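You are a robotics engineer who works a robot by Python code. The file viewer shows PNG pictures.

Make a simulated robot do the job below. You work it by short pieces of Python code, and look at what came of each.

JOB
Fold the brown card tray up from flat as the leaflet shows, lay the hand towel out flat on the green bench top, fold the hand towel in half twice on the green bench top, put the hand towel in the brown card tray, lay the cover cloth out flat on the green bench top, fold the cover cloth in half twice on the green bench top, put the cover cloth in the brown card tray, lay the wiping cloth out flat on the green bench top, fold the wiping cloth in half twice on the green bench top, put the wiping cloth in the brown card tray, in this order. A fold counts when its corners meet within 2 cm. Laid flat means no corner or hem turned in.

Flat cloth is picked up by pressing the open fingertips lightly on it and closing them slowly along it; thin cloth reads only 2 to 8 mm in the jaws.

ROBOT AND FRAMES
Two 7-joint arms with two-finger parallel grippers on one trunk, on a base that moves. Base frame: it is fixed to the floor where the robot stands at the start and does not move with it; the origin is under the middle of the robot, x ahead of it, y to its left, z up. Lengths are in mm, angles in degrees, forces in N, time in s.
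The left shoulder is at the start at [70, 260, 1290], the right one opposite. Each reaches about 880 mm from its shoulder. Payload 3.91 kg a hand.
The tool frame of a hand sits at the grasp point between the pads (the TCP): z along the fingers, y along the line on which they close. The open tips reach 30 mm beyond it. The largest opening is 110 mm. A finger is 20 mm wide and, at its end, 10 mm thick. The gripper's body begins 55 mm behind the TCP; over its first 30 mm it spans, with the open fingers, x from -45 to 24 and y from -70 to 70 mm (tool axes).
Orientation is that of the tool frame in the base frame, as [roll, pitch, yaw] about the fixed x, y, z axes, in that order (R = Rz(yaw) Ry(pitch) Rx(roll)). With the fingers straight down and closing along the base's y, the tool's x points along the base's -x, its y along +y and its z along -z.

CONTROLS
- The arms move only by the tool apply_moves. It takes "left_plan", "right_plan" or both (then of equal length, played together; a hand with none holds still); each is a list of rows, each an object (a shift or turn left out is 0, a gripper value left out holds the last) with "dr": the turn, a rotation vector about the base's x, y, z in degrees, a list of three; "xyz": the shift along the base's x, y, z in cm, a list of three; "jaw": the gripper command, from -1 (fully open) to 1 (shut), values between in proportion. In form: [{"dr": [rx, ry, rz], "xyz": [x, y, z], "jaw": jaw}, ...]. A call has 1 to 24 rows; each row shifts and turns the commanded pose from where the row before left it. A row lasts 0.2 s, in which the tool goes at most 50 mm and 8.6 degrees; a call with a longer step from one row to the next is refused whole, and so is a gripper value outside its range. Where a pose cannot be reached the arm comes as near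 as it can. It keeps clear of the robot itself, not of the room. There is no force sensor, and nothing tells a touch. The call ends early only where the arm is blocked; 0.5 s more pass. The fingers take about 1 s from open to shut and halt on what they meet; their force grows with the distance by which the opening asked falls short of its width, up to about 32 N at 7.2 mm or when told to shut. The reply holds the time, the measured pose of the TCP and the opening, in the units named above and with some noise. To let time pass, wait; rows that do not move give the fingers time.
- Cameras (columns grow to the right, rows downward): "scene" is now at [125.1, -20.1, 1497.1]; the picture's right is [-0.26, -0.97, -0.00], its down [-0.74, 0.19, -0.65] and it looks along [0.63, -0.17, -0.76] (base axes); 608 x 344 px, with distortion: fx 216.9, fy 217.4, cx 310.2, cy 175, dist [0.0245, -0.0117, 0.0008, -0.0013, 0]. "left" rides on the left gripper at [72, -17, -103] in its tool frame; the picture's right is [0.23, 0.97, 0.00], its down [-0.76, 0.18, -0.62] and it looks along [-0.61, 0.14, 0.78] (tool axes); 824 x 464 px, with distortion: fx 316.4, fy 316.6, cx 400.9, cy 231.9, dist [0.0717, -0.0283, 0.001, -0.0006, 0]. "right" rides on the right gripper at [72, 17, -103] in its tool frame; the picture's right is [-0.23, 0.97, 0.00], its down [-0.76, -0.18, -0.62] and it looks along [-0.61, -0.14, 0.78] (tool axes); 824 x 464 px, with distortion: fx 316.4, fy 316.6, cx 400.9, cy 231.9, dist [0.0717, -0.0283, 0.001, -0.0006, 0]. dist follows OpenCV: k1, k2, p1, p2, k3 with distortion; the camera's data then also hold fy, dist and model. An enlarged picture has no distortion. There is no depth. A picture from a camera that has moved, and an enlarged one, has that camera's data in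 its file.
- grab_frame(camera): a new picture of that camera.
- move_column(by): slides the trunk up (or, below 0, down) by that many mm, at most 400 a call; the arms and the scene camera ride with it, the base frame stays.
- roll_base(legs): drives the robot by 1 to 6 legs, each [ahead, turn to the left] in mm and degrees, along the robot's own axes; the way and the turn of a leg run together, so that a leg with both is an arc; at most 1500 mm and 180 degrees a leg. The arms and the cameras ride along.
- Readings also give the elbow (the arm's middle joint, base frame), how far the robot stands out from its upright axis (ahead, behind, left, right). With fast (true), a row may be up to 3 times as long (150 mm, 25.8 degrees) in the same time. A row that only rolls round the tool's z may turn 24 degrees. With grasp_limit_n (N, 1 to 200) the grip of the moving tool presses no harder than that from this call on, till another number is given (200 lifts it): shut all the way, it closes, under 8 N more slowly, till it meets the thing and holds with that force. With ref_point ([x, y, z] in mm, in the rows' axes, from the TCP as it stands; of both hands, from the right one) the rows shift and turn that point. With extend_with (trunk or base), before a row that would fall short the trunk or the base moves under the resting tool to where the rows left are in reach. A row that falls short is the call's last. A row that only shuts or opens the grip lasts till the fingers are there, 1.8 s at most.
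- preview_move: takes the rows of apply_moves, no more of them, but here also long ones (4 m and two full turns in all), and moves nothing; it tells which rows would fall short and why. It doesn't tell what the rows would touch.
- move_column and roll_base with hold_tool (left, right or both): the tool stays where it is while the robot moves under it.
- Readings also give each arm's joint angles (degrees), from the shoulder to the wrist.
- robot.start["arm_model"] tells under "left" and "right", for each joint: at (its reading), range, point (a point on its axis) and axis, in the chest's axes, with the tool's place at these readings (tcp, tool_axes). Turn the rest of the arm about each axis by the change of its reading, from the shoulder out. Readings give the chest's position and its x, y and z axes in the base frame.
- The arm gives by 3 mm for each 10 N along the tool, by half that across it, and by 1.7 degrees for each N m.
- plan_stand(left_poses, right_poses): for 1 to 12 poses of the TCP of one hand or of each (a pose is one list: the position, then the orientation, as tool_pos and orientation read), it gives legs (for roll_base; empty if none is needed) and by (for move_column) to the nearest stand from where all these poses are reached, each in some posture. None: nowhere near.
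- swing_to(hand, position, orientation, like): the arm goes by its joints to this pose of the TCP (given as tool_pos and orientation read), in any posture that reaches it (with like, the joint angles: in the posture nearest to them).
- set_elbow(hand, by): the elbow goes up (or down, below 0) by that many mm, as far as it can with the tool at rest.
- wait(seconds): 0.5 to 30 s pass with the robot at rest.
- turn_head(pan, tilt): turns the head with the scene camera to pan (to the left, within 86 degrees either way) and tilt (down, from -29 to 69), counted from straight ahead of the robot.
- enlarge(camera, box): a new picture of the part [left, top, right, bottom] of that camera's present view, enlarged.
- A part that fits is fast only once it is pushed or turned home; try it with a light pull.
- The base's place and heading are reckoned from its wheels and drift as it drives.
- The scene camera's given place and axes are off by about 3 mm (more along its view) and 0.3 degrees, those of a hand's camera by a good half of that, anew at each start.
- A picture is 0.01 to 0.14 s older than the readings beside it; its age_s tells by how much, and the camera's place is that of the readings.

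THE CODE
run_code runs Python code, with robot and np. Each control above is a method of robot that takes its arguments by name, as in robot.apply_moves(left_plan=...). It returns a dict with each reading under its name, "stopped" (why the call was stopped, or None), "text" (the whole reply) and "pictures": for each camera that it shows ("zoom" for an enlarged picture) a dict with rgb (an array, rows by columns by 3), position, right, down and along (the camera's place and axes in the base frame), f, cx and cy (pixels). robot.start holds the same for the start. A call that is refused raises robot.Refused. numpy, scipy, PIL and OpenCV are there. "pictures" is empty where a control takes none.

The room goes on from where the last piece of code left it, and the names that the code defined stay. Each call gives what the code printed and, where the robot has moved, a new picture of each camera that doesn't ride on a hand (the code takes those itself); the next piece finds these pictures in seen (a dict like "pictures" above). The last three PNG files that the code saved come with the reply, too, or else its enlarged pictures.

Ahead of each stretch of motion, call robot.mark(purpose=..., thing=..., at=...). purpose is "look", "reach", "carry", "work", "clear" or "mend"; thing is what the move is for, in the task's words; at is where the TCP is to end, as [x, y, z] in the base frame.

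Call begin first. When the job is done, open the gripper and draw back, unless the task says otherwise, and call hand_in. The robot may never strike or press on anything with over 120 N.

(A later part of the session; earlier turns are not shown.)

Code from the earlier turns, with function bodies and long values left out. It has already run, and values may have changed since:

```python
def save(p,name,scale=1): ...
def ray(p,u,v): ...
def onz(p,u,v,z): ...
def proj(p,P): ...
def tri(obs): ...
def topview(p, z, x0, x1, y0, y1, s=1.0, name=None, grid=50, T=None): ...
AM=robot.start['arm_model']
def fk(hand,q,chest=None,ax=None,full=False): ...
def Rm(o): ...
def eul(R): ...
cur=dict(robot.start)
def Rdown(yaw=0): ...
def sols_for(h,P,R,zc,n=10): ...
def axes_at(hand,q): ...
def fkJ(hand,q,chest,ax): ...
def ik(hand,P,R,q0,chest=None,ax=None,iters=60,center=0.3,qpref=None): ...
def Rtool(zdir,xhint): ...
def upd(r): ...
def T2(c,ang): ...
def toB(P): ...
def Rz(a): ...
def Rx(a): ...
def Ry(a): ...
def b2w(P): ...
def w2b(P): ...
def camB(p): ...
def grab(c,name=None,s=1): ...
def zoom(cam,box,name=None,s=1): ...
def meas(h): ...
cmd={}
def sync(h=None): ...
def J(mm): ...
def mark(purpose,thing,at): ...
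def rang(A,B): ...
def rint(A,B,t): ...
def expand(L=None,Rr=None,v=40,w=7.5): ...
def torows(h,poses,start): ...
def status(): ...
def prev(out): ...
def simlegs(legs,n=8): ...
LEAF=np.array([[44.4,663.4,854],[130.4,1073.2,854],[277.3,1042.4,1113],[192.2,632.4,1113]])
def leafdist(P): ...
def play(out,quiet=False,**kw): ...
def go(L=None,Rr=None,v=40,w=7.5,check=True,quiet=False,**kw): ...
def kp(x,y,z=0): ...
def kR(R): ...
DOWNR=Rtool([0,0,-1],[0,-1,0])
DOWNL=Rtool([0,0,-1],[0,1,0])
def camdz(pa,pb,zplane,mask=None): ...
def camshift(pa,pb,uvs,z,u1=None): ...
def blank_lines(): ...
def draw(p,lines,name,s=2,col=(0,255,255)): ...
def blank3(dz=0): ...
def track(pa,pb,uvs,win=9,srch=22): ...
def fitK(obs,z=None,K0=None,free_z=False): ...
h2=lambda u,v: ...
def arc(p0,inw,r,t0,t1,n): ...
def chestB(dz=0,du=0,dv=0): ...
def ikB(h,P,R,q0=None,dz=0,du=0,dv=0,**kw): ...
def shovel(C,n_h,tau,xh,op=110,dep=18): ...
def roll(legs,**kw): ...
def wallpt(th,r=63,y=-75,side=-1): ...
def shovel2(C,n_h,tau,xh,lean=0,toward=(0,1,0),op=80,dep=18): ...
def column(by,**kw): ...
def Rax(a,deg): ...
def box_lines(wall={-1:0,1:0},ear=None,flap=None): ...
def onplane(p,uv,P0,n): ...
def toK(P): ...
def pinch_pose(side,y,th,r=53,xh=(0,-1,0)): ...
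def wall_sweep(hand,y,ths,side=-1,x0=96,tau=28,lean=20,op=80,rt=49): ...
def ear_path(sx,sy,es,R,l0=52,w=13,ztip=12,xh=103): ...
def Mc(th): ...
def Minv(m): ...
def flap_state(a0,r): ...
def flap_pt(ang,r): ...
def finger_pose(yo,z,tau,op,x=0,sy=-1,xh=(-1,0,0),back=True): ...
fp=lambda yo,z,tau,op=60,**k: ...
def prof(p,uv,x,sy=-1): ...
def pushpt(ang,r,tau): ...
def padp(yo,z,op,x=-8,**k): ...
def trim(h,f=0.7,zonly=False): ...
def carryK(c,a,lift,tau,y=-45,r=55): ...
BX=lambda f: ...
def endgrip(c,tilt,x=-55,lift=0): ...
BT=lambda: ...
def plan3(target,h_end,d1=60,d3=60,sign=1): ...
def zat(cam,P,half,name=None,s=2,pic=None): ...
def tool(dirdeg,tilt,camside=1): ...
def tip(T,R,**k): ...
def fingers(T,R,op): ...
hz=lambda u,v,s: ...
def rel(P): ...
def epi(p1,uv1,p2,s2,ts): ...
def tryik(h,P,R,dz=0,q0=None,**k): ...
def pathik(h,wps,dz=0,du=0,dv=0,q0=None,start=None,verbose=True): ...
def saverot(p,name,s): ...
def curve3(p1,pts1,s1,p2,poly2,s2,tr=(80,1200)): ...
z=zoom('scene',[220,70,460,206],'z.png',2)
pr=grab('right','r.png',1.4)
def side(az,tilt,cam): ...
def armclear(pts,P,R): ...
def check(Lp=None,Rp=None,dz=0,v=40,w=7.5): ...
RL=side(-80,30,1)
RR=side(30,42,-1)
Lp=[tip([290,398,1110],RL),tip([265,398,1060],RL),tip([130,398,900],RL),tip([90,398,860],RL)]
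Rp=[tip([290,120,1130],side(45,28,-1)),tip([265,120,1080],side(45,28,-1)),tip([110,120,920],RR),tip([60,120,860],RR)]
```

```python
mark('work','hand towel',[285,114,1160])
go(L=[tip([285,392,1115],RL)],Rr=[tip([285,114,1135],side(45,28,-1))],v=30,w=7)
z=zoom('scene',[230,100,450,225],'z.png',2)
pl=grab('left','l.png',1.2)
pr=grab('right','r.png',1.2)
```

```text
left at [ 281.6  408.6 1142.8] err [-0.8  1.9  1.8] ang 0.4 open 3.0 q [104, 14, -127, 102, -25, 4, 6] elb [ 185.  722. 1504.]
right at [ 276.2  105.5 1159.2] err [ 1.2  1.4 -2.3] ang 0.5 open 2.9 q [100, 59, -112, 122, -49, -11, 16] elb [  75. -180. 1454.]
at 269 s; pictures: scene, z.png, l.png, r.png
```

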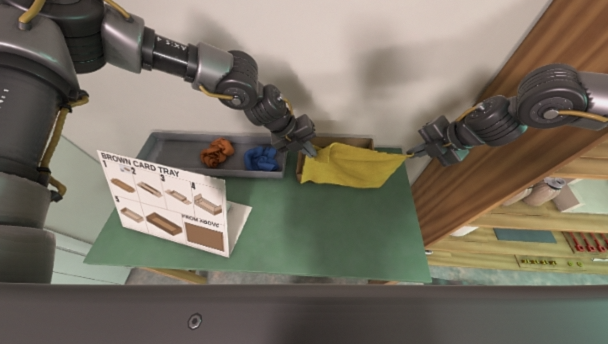

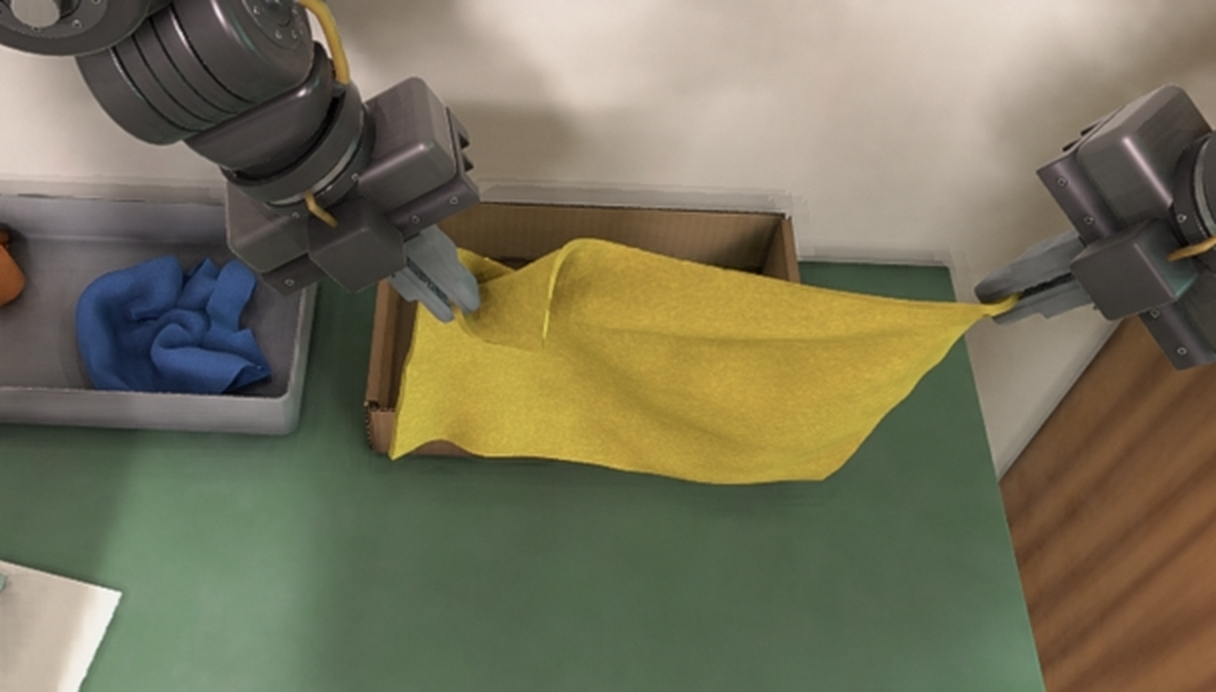

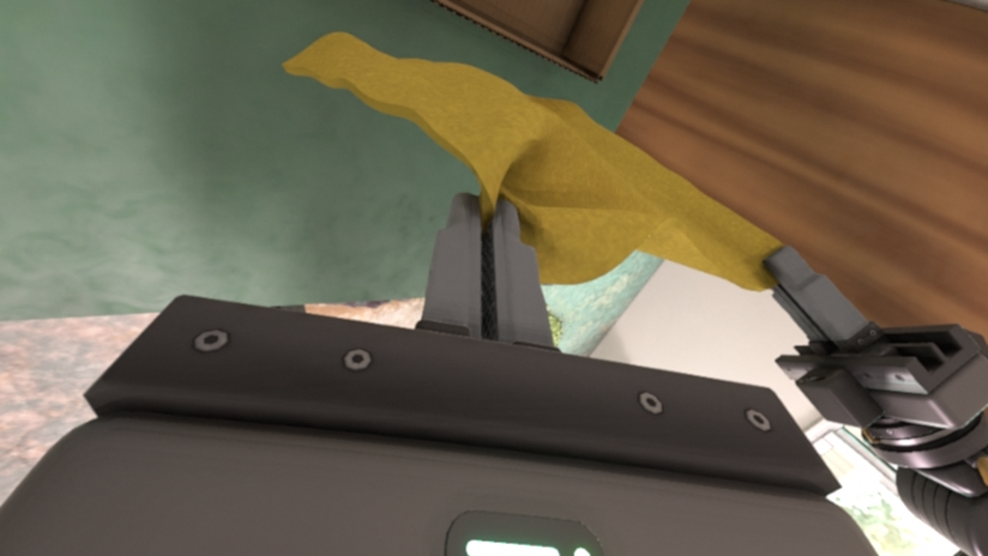

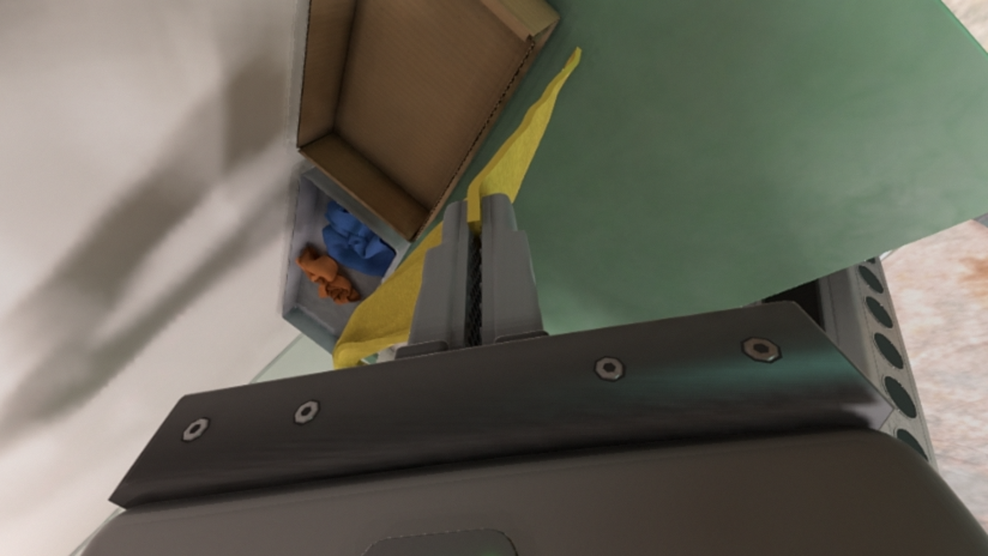

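```python
print('A',tri([(z,*hz(392,459,2)),(pl,*hz(283,66,1.2))]))
print('C',tri([(z,*hz(825,478,2)),(pr,*hz(579,47,1.2))]))
print('lobeA',tri([(z,*hz(440,440,2)),(pl,*hz(338,33,1.2))]))
for px in [(600,465),(720,483),(545,348)]:
    print(px,[np.round(onplane(z,hz(*px,2),[uu,0,0],[1,0,0])) for uu in (260,280,300)])
```

```text
A (array([280.6, 434.5, 955.6]), [1.5, 1.5])
C (array([314.3, 134.8, 897.7]), [0.5, 0.5])
lobeA (array([305.1, 404.4, 941.5]), [1.5, 1.5])
(600, 465) [array([260., 303., 994.]), array([280., 299., 960.]), array([300., 295., 927.])]
(720, 483) [array([260., 227., 977.]), array([280., 219., 943.]), array([300., 211., 909.])]
(545, 348) [array([ 260.,  345., 1112.]), array([ 280.,  343., 1084.]), array([ 300.,  341., 1057.])]
at 269 s; pictures: none, as the robot has not moved
```

```python
R1=side(45,28,-1); RR=side(25,42,-1)
Lp=[tip([297,392,1032],RL),tip([262,392,1005],RL),tip([185,392,930],RL),tip([122,392,872],RL),tip([95,392,861],RL,v=15)]
Rp=[tip([287,118,1095],R1),tip([250,118,1070],R1),tip([160,117,975],RR),tip([80,116,885],RR),tip([50,116,864],RR,v=15)]
check(Lp,Rp,v=22)
mark('work','hand towel',Rp[-1]['p'])
go(Lp,Rp,v=22,w=6)
z=zoom('scene',[225,160,455,290],'z.png',2)
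```

```text
left rows 23 err 0 margin 26 leaf 20 shelf 585 bodyz 900 q [38, 25, -88, 102, -40, -36, -38] elb [  36.  779. 1149.]
right rows 23 err 0 margin 13 leaf 471 shelf 58 bodyz 880 q [-4, 57, -81, 117, 40, -32, -57] elb [-155. -181. 1196.]
every row is in reach
left at [ 90.2 407.  887.4] err [-2.2  0.3  0.4] ang 0.3 open 3.0 q [61, 18, -125, 104, -17, -31, -20] elb [ 130.  742. 1234.]
right at [ 30.9 110.  884.2] err [-0.9  2.4 -2.1] ang 0.2 open 2.9 q [21, 55, -118, 116, 58, -35, -51] elb [ -72. -167. 1196.]
at 275 s; pictures: scene, z.png
```

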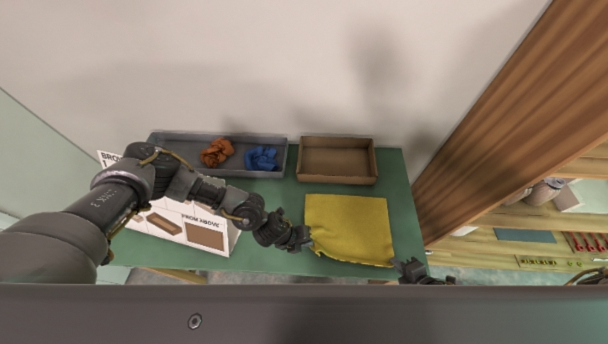

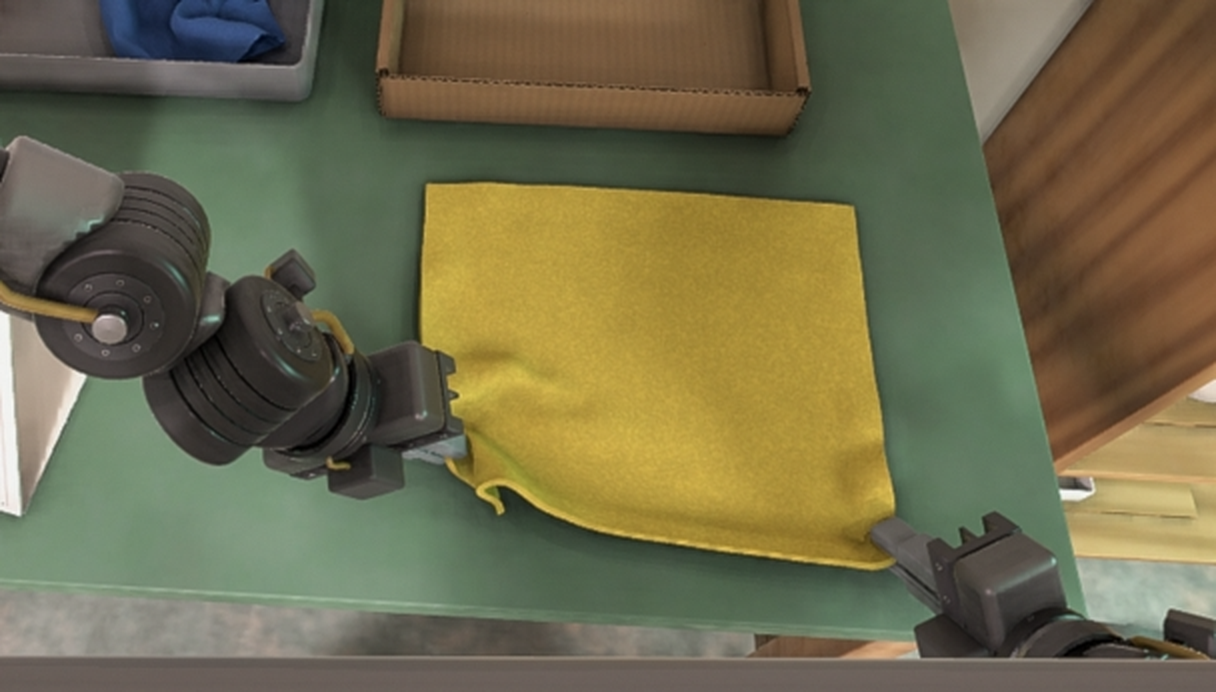

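```python
z1=zoom('scene',[295,230,355,264],'z1.png',2)
pl=grab('left','l.png',1.2)
pr=grab('right','r.png',1.2)
for px in [(426,184),(855,207),(893,565),(500,512)]: print(px,onz(z,*hz(*px,2),857).round())
```

```text
(426, 184) [289. 419. 857.]
(855, 207) [284.  99. 857.]
(893, 565) [ 33. 111. 857.]
(500, 512) [ 54. 358. 857.]
at 275 s; pictures: z1.png, l.png, r.png
```

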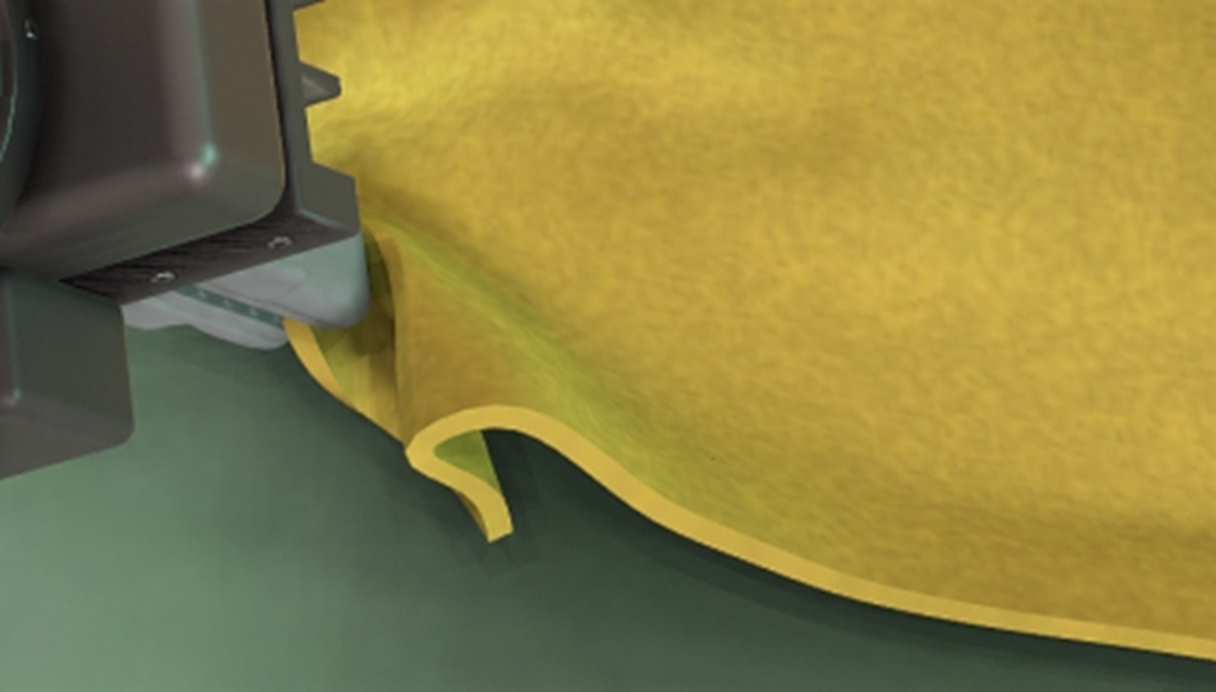

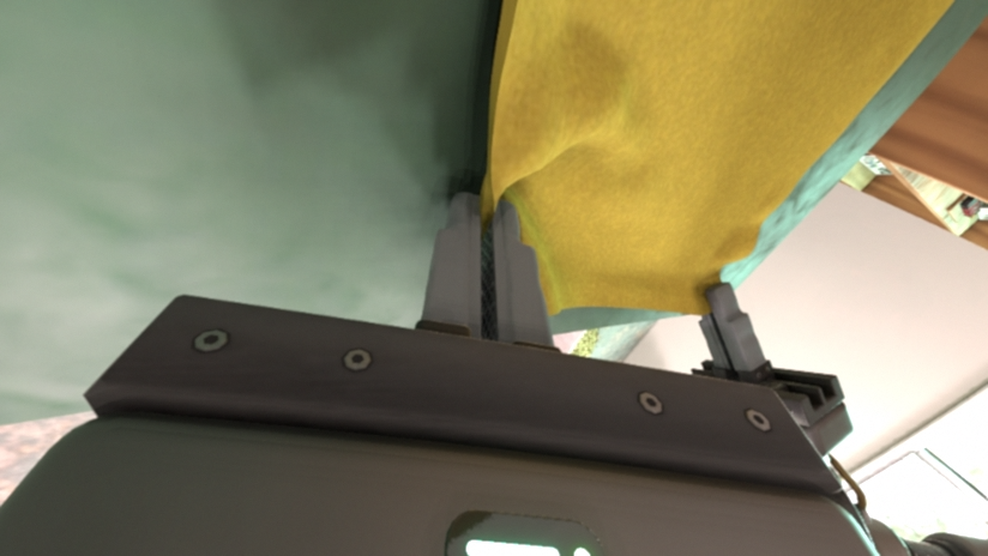

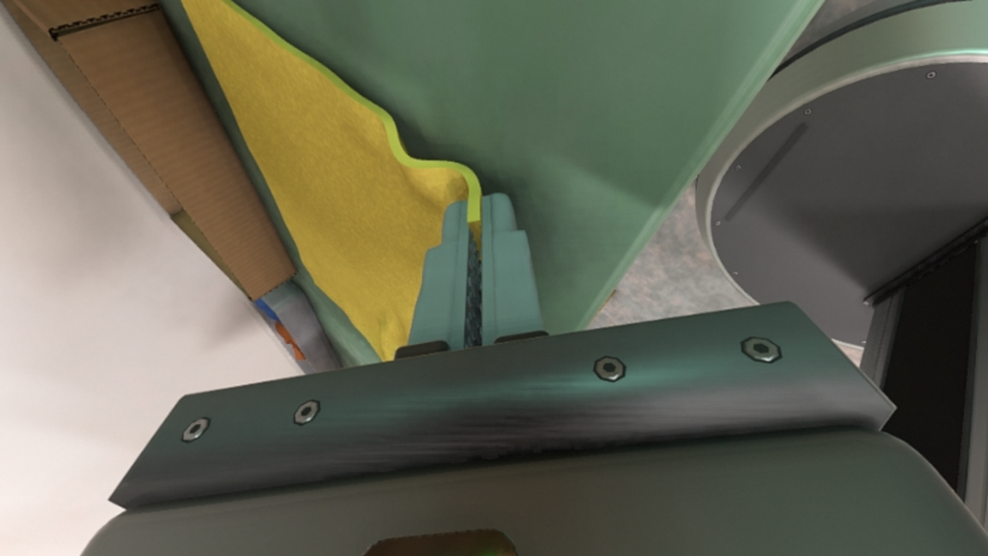

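```python
RL2=Ry(15)@side(-105,30,1)
Lp=[tip([95,400,885],rint(RL,RL2,.5)),tip([95,408,880],RL2)]
check(Lp)
mark('work','hand towel',Lp[-1]['p'])
go(Lp,v=15,w=6)
z=zoom('scene',[270,185,410,275],'z.png',2)
```

```text
left rows 4 err 0 margin 29 leaf 4 shelf 599 bodyz 904 q [60, 18, -108, 89, -44, 5, -39] elb [ 130.  744. 1236.]
every row is in reach
left at [105.9 423.1 904.5] err [0.4 0.7 0.4] ang 0.2 open 3.0 q [69, 14, -126, 90, -28, 10, -31] elb [ 158.  724. 1278.]
right at [ 31.2 110.  884.2] err [-0.6  2.5 -2.1] ang 0.1 open 2.9 q [21, 55, -118, 116, 58, -35, -51] elb [ -72. -167. 1196.]
at 277 s; pictures: scene, z.png
```

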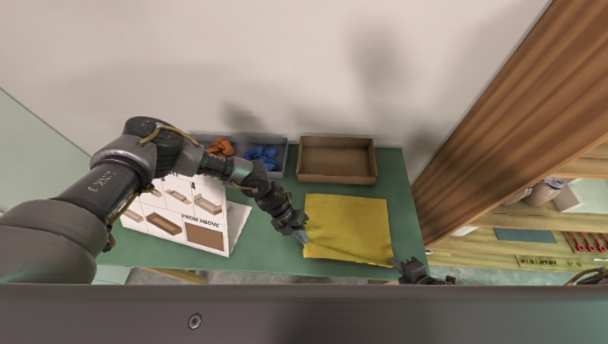

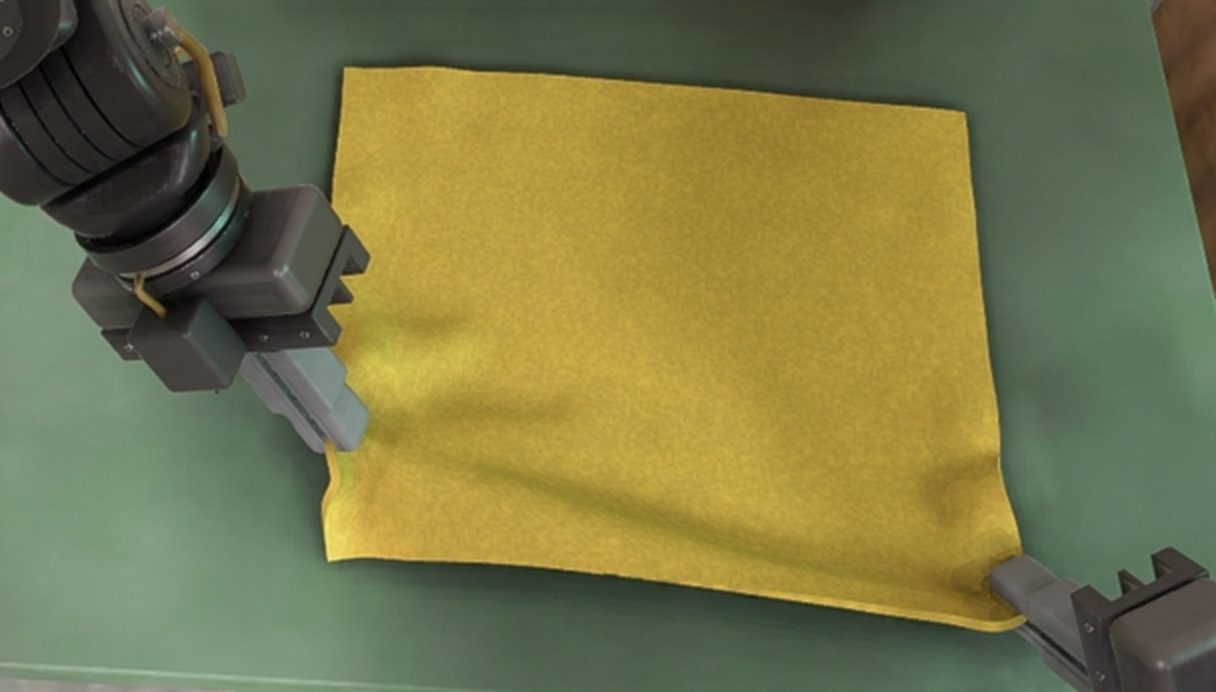

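```python
def tipnow(h): return cmd[h][0]+cmd[h][1][:,2]*30
mark('clear','hand towel',[10,95,900])
tl=tipnow('left'); tr_=tipnow('right')
Lp=[dict(d=[0,0,-8],j=J(16),n=3),dict(d=[-4,16,6],v=12),dict(d=[-8,0,20],R=rint(RL2,DOWNL,.1),v=20)]
Rp=[dict(d=[0,0,3],j=J(14),n=3),dict(d=[-24,-12,5],v=12),dict(d=[-8,-6,25],v=20)]
check(Lp,Rp)
go(Lp,Rp,quiet=True)
Lp=[dict(p=[150,410,985],R=rint(RL2,DOWNL,.55),j=J(30)),dict(p=[262,405,945],R=DOWNL)]
Rp=[dict(p=[120,105,1000],R=rint(RR,DOWNR,.55),j=J(30)),dict(p=[262,114,945],R=DOWNR)]
check(Lp,Rp)
z=zoom('scene',[270,185,410,275],'z.png',2)
```

```text
left rows 8 err 0 margin 27 leaf -8 shelf 603 bodyz 896 q [55, 24, -98, 98, -52, -6, -30] elb [ 105.  778. 1220.]
right rows 8 err 0 margin 20 leaf 502 shelf 233 bodyz 881 q [-4, 62, -88, 124, 49, -30, -61] elb [-158. -201. 1223.]
every row is in reach
left rows 14 err 0 margin 14 leaf 28 shelf 541 bodyz 940 q [71, -3, -104, 64, -70, -12, 65] elb [ 172.  604. 1295.]
right rows 14 err 0 margin 9 leaf 478 shelf 51 bodyz 930 q [69, 36, -101, 89, -66, -16, 53] elb [ 150.  -67. 1308.]
every row is in reach
at 279 s; pictures: scene, z.png
```

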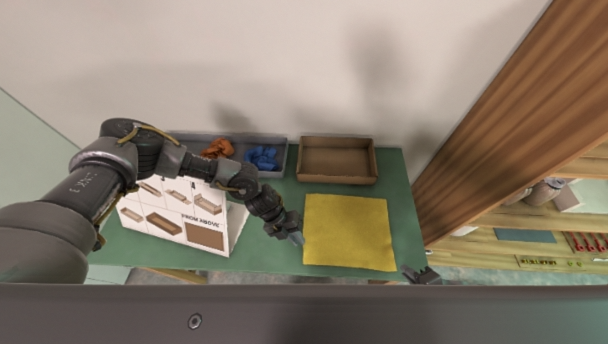

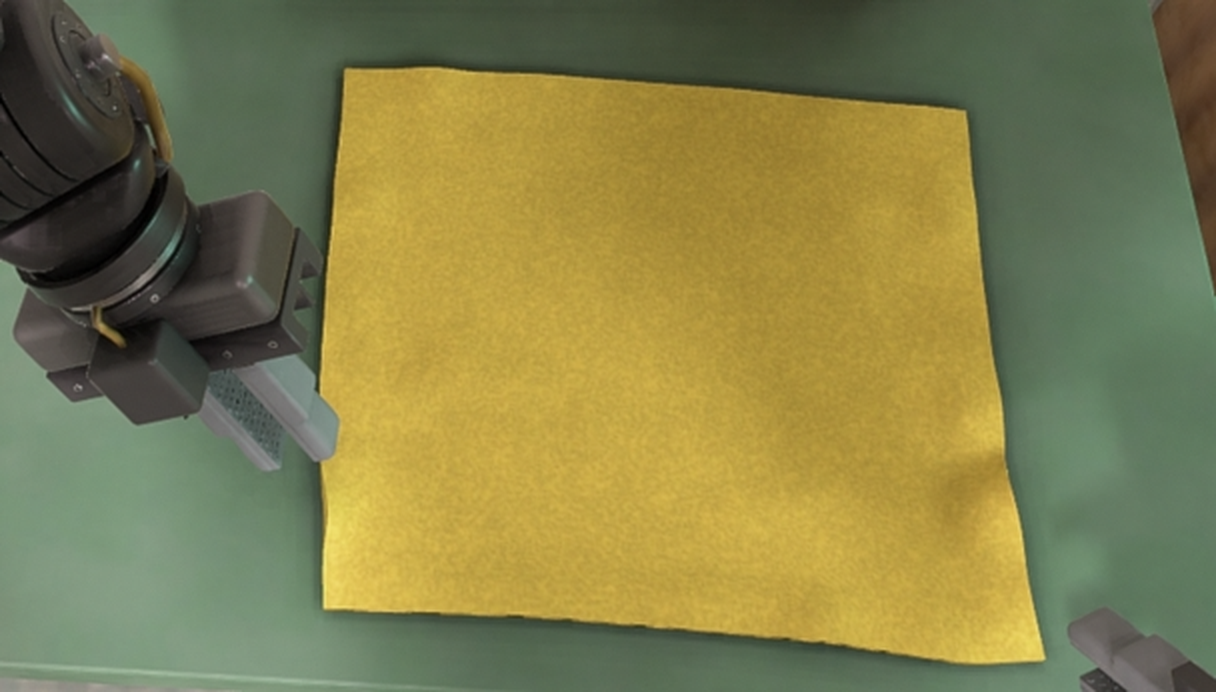

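```python
def realclear():
    for h in('left','right'):
        pts=fk(h,cur[h+'_joint angles'],*chestB(),True)[2]; print(h,'leaf/shelf/bodyz',np.round(armclear(pts,*meas(h))))
realclear()
C={k:onz(z,*hz(*px,2),857) for k,px in dict(FL=(345,69),FR=(966,111),NR=(1045,660),NL=(324,609)).items()}
for k in C: print(k,C[k].round(1))
p=grab('scene'); draw(p,[np.r_[LEAF,LEAF[:1]],[[0,0,853],[0,1145,853],[560,1145,853],[560,0,853],[0,0,853]]],'s.png',2)
pl=grab('left','l.png',1.2)
pr=grab('right','r.png',1.2)
```

```text
left leaf/shelf/bodyz [ 19. 624. 928.]
right leaf/shelf/bodyz [524. 239. 913.]
FL [289.7 417.2 857. ]
FR [279.8 100.  857. ]
NR [ 19.9 104.3 857. ]
NL [ 26.6 411.6 857. ]
at 279 s; pictures: s.png, l.png, r.png
```

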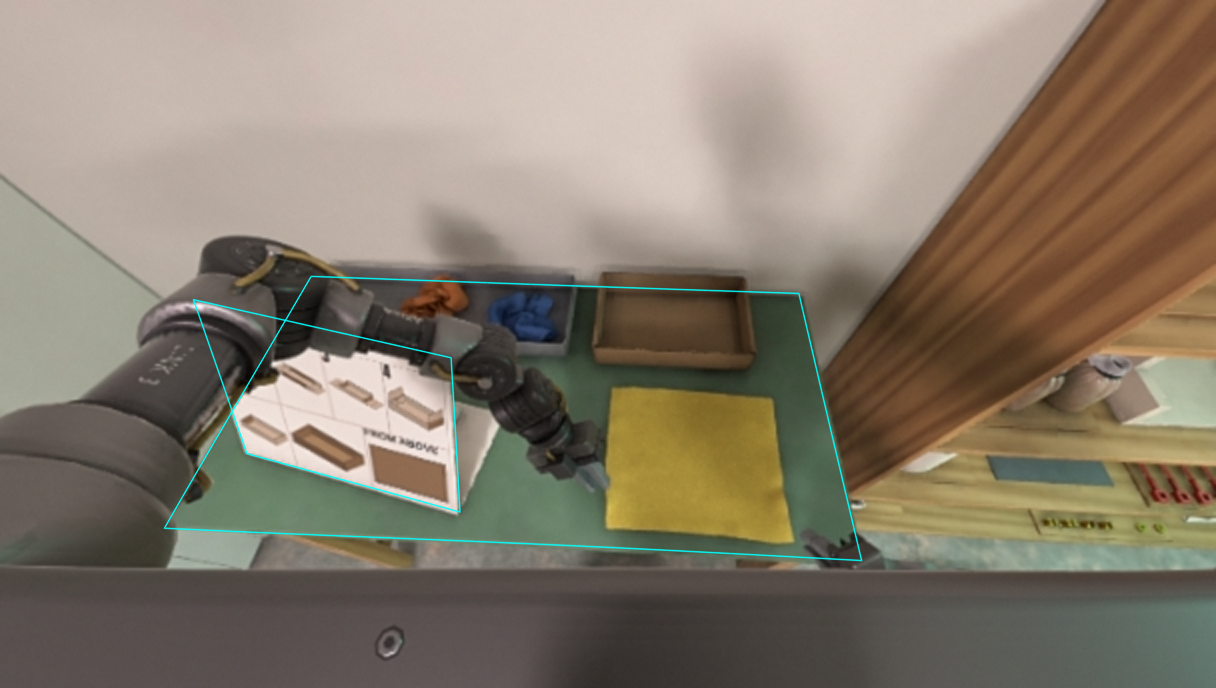

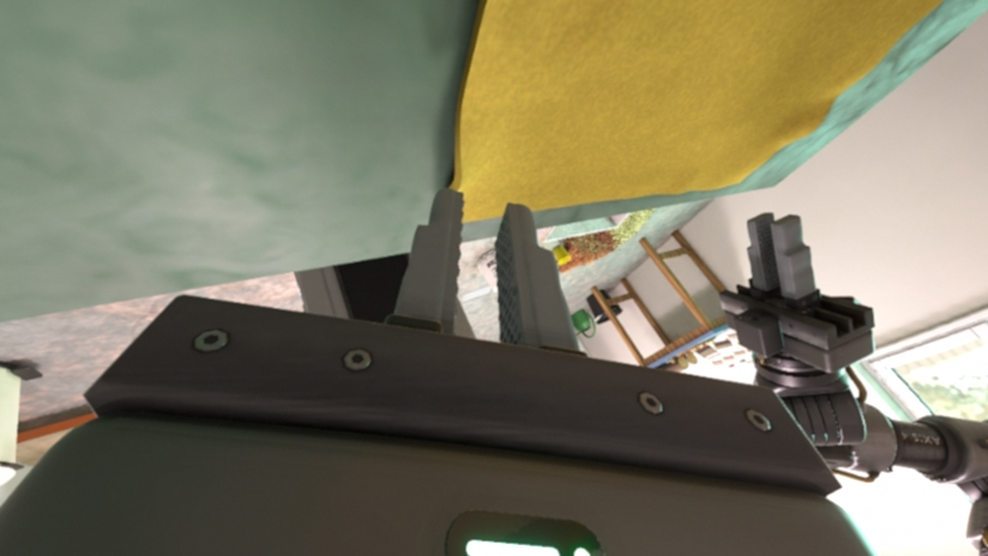

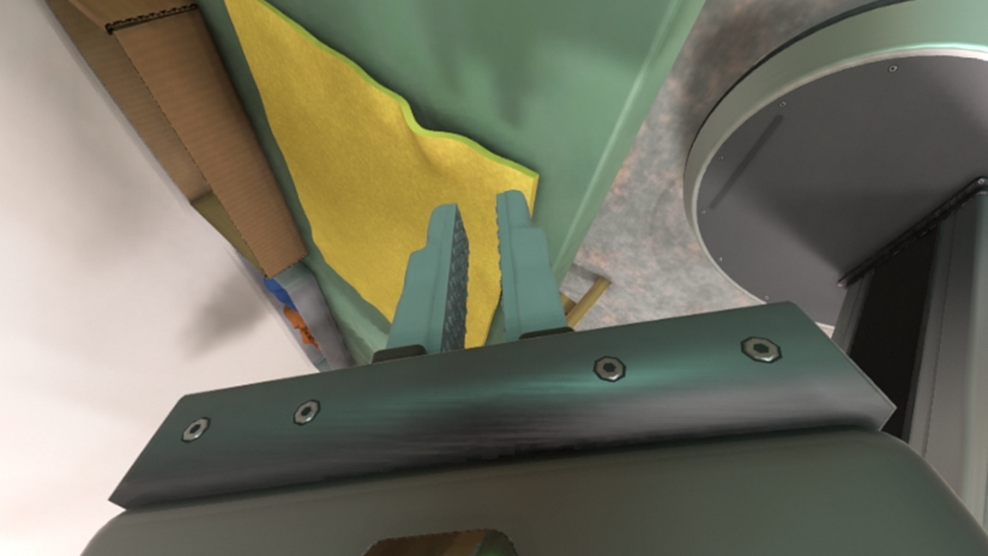

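```python
print(tri([(z,*hz(1045,660,2)),(pr,*hz(538,176,1.2))]))
hem=curve3(pr,[(470,143),(440,133),(420,124),(410,105),(398,95),(370,78),(330,50),(280,12)],1.2,z,[(1045,660),(1030,580),(1018,515),(1006,470),(1003,440),(1002,400),(992,350),(980,260),(966,111)],2,tr=(60,500))
```

```text
(array([ 19.3, 104. , 855.3]), [0.9, 0.9])
(470, 143) [ 56.5 105.9 858.7] 0.3
(440, 133) [ 73.2 107.7 862.2] 0.2
(420, 124) [ 86.3 109.1 863.1] 0.3
(410, 105) [100.3 108.1 856.6] 0.2
(398, 95) [109.8 107.3 856.2] 0.1
(370, 78) [128.6 105.7 858.6] 0.3
(330, 50) [163.7 105.8 857.1] 0.1
(280, 12) [211.5 103.8 855.3] 0.5
at 279 s; pictures: none, as the robot has not moved
```

```python
PL=np.array([268.3,404,881.]); PR=np.array([259.2,113.3,881.])
mark('reach','hand towel',PR)
Lp=[dict(p=[150,410,975],R=rint(RL2,DOWNL,.55),j=J(30)),dict(p=PL+[0,0,35],R=DOWNL)]
Rp=[dict(p=[120,105,975],R=rint(RR,DOWNR,.55),j=J(30)),dict(p=PR+[0,0,35],R=DOWNR)]
go(Lp,Rp,w=8); realclear()
zl=zoom('left',[250,60,570,240],None); zr=zoom('right',[250,60,570,240],None)
draw(zl,fingers(PL-[0,0,26.5],DOWNL,30),'zl.png',1.3); draw(zr,fingers(PR-[0,0,26.5],DOWNR,30),'zr.png',1.3)
```

```text
left at [269.6 405.1 916.5] err [1.3 1.1 0.5] ang 0.3 open 29.7 q [70, -6, -111, 58, -64, -7, 63] elb [ 168.  586. 1292.]
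right at [257.9 114.9 914. ] err [-1.3  1.6 -2. ] ang 0.2 open 29.8 q [76, 32, -121, 87, -51, -10, 58] elb [ 173.  -42. 1331.]
left leaf/shelf/bodyz [123. 541. 971.]
right leaf/shelf/bodyz [480.  84. 969.]
at 283 s; pictures: scene, zl.png, zr.png
```

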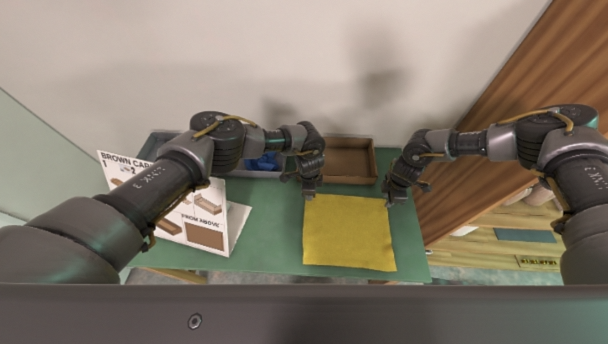

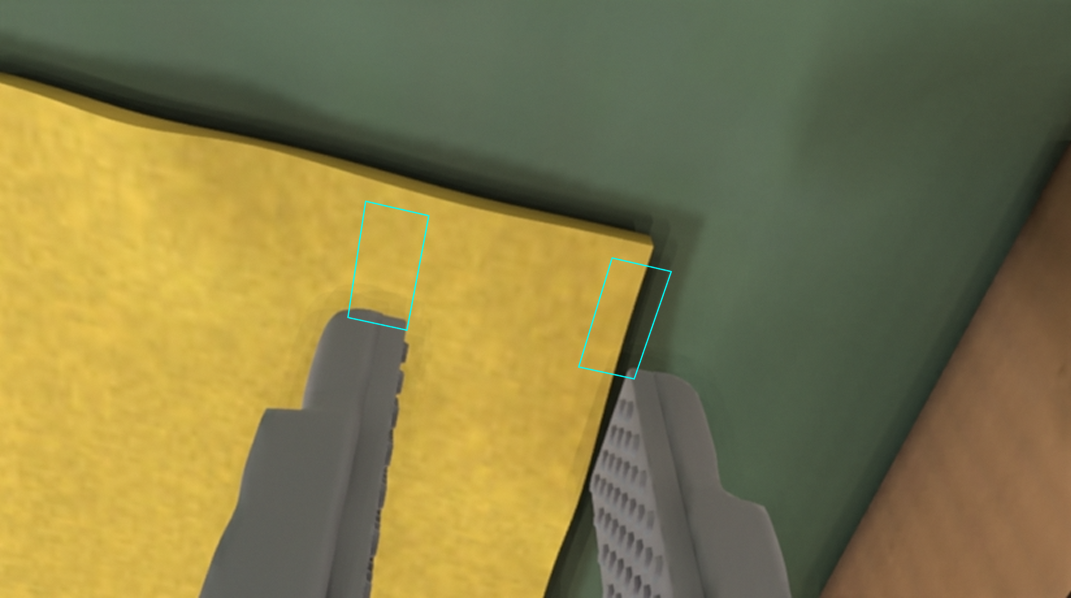

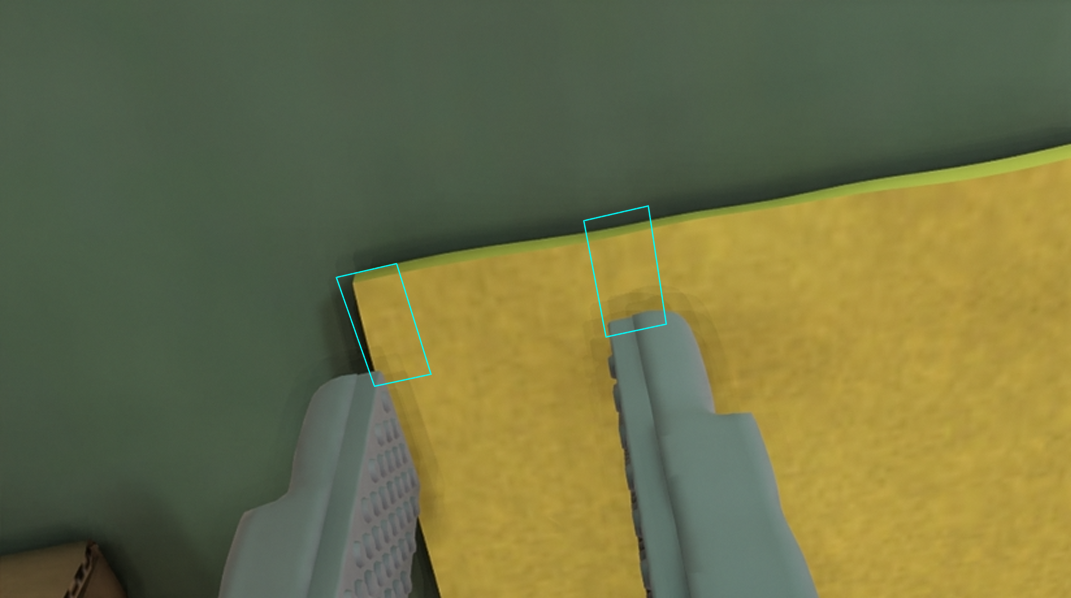

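```python
PR=PR+[0.5,3.5,0]
go([dict(p=PL+[0,0,8],v=20),dict(p=PL,v=5)],[dict(p=PR+[0,0,9],v=20),dict(p=PR+[0,0,1],v=5)])
def slowclose(hands,steps=(25,20,15,10),dz=0.1,extra=None):
    W_={h:[dict(d=[0,0,dz],j=J(s)) for s in steps]+[dict(d=[0,0,dz],j=1,n=3)] for h in hands}
    return go(W_.get('left'),W_.get('right'),check=False)
slowclose(['left','right'])
zl=zoom('left',[250,60,570,240],'zl.png',1.3); zr=zoom('right',[250,60,570,240],'zr.png',1.3)
z=zoom('scene',[270,185,410,275],'z.png',2)
```

```text
left at [267.6 405.  883.8] err [-0.7  1.   2.8] ang 0.2 open 29.7 q [66, -8, -113, 50, -61, -6, 59] elb [ 157.  571. 1265.]
right at [259.7 118.8 883.5] err [-0.   2.   1.5] ang 0.2 open 29.8 q [72, 30, -121, 81, -48, -10, 55] elb [ 169.  -33. 1308.]
left at [267.3 404.5 884. ] err [-1.   0.5  2.5] ang 0.3 open 8.1 q [66, -8, -113, 50, -60, -6, 59] elb [ 154.  574. 1269.]
right at [259.7 118.6 883.8] err [0.  1.8 1.3] ang 0.3 open 3.2 q [72, 30, -121, 82, -48, -10, 55] elb [ 169.  -33. 1308.]
at 287 s; pictures: scene, zl.png, zr.png, z.png
```

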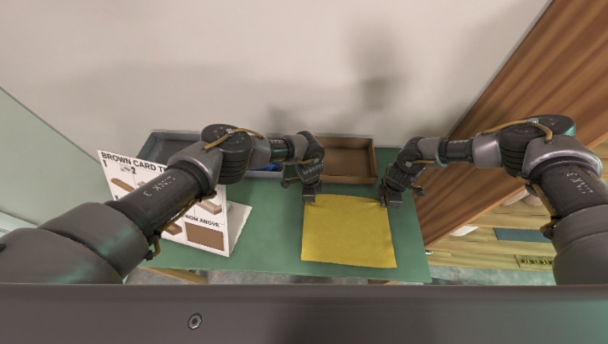

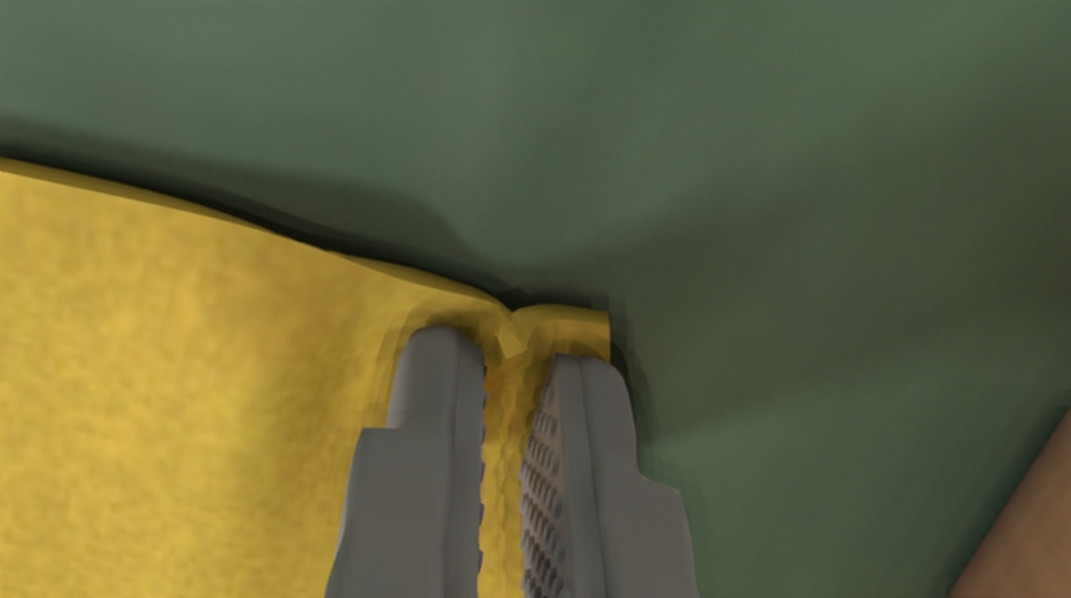

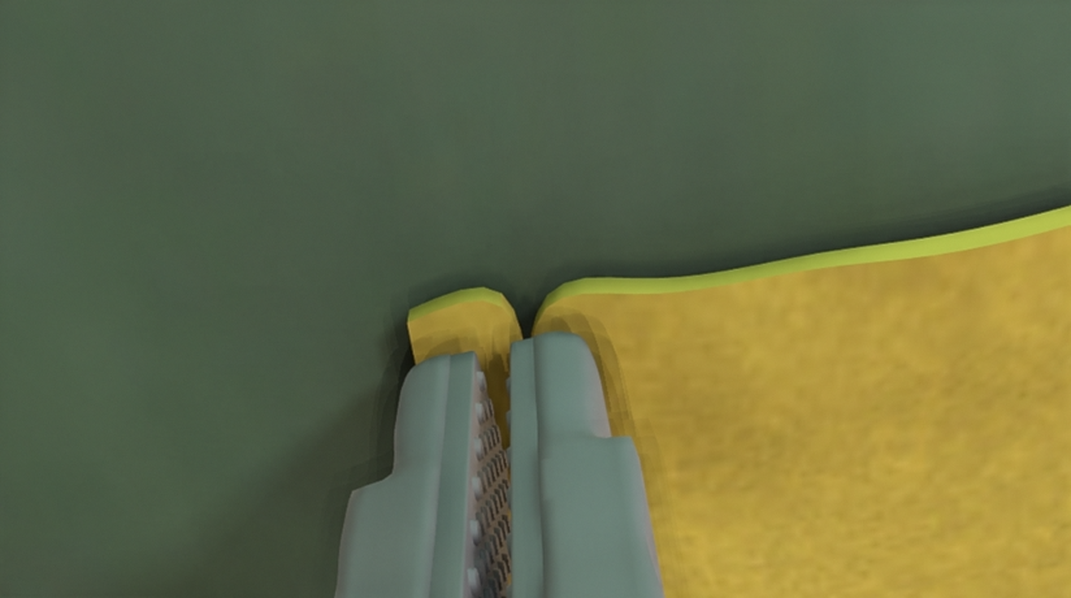

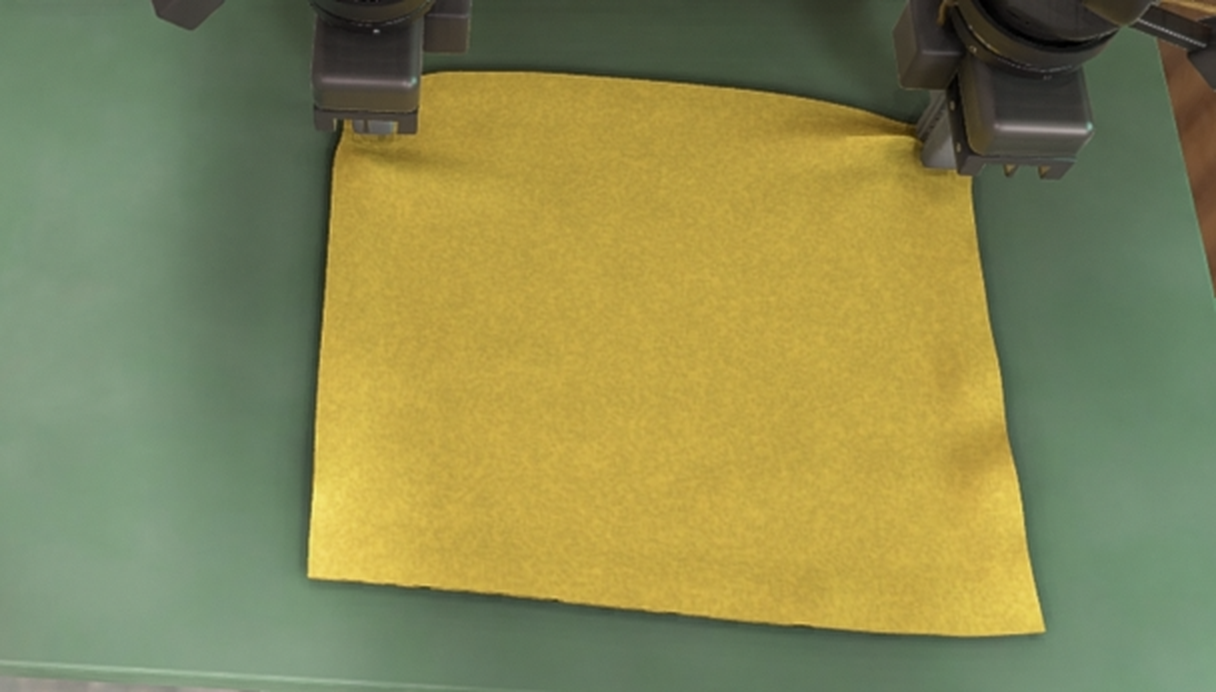

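```python
NL=onz(z,*hz(308,577,2),856); NR=onz(z,*hz(1045,631,2),856); print(NL,NR)
def arc(T0,T1,h,R0,R1,n=8,rs=0.25,**k):
    T0=np.array(T0,float); T1=np.array(T1,float); out=[]
    for i in range(1,n+1):
        a=np.pi*i/n; s=(1-np.cos(a))/2; t=np.clip((i/n-rs)/(0.9-rs),0,1)
        out.append(tip(T0+(T1-T0)*s+[0,0,h*np.sin(a)],rint(R0,R1,t),**k))
    return out
RLe=side(0,30,1); RRe=side(0,30,-1)
Lp=arc(tipnow('left')+[0,0,3],[NL[0]+35,NL[1]-13,870],85,DOWNL,RLe,n=10)
Rp=arc(tipnow('right')+[0,0,2],[NR[0]+35,NR[1]+13,870],85,DOWNR,RRe,n=10)
check(Lp,Rp,v=20)
```

```text
[ 38.8 419.4 856. ] [ 30.9 101.8 856. ]
left rows 20 err 20 margin 0 leaf 108 shelf 528 bodyz 909 q [62, -22, -141, 102, -84, -56, 143] elb [ 116.  494. 1244.]
right rows 20 err 13 margin 0 leaf 440 shelf 50 bodyz 909 q [59, 16, -147, 122, -80, -86, 138] elb [ 149.   46. 1218.]
left hand would fall short: row 18 (row 18: the arm would meet the robot's body; short by 8.0 mm and 2.0 degrees; another posture of the arm reaches the last pose; with extend_with the robot looks for a place from which the rows are in reach)
right hand would fall short: row 16, 17, 18 (row 16: the arm can't take that pose from this posture; short by 4.0 mm and 1.0 degrees; another posture of the
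at 287 s; pictures: scene
```

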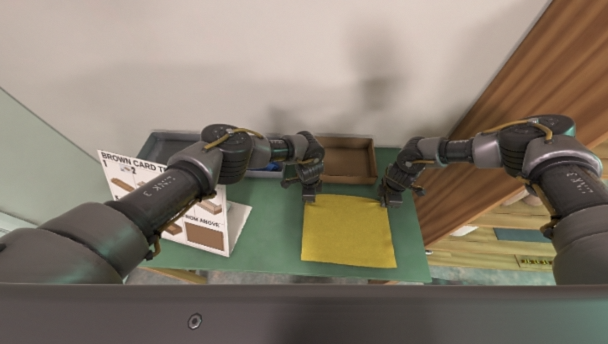

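```python
for tf,li in [(0,0),(12,0),(15,10),(20,15)]:
    RLe=Rx(-li)@side(0,tf,1); RRe=Rx(li)@side(0,tf,-1); print(tf,li,RLe[:,2].round(2))
    Lp=arc(tipnow('left')+[0,0,3],[NL[0]+35,NL[1]-13,868],85,DOWNL,RLe,n=10)
    Rp=arc(tipnow('right')+[0,0,2],[NR[0]+35,NR[1]+13,868],85,DOWNR,RRe,n=10)
    check(Lp,Rp,v=40)
```

```text
0 0 [ 0.  0. -1.]
left rows 10 err 0 margin 11 leaf 82 shelf 539 bodyz 953 q [64, -2, -117, 97, -68, -29, 96] elb [ 151.  614. 1248.]
right rows 10 err 0 margin 16 leaf 471 shelf 48 bodyz 953 q [55, 44, -108, 117, -60, -41, 69] elb [  89. -110. 1254.]
every row is in reach
12 0 [ 0.2  0.  -1. ]
left rows 10 err 0 margin 10 leaf 81 shelf 535 bodyz 937 q [62, -5, -121, 101, -72, -44, 108] elb [ 144.  591. 1239.]
right rows 10 err 0 margin 16 leaf 471 shelf 48 bodyz 937 q [48, 47, -105, 122, -52, -59, 61] elb [  54. -129. 1234.]
every row is in reach
15 10 [ 0.3 -0.2 -0.9]
left rows 10 err 0 margin 13 leaf 58 shelf 540 bodyz 927 q [56, 7, -114, 107, -61, -57, 91] elb [ 123.  669. 1204.]
right rows 10 err 0 margin 15 leaf 474 shelf 47 bodyz 927 q [33, 58, -94, 122, -21, -52, 27] elb [ -25. -181. 1238.]
every row is in reach
20 15 [ 0.3 -0.2 -0.9]
left rows 10 err 0 margin 14 leaf 64 shelf 540 bodyz 916 q [52, 13, -114, 111, -42, -65, 73] elb [ 102.  711. 1186.]
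right rows 10 err 0 margin 15 leaf 475 shelf 47 bodyz 916 q [24, 61, -92, 122, -1, -47, 10] elb [ -61. -194. 1237.]
every row is in reach
at 287 s; pictures: scene
```

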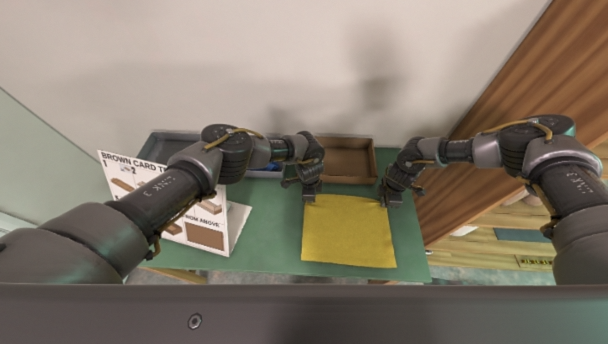

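```python
RLe=Rx(-8)@side(0,15,1); RRe=Rx(8)@side(0,15,-1)
Lp=arc(tipnow('left')+[0,0,3],[NL[0]+35,NL[1]-13,868],85,DOWNL,RLe,n=10)
Rp=arc(tipnow('right')+[0,0,2],[NR[0]+35,NR[1]+13,868],85,DOWNR,RRe,n=10)
mark('work','hand towel',Rp[-1]['p'])
go(Lp[:9],Rp[:9],v=18)
z=zoom('scene',[270,195,410,285],'z.png',2)
zl=zoom('left',[170,0,650,270],'zl.png',1.3); zr=zoom('right',[170,0,650,270],'zr.png',1.3)
```

```text
left at [ 69.1 411.6 922.7] err [-1.7  1.3  0.1] ang 0.4 open 4.2 q [63, 0, -119, 110, -68, -52, 107] elb [ 148.  630. 1243.]
right at [ 62.8 113.5 921.9] err [-0.1  2.7 -0.7] ang 0.3 open 3.0 q [56, 54, -121, 127, -20, -55, 41] elb [  47. -163. 1277.]
at 291 s; pictures: scene, z.png, zl.png, zr.png
```

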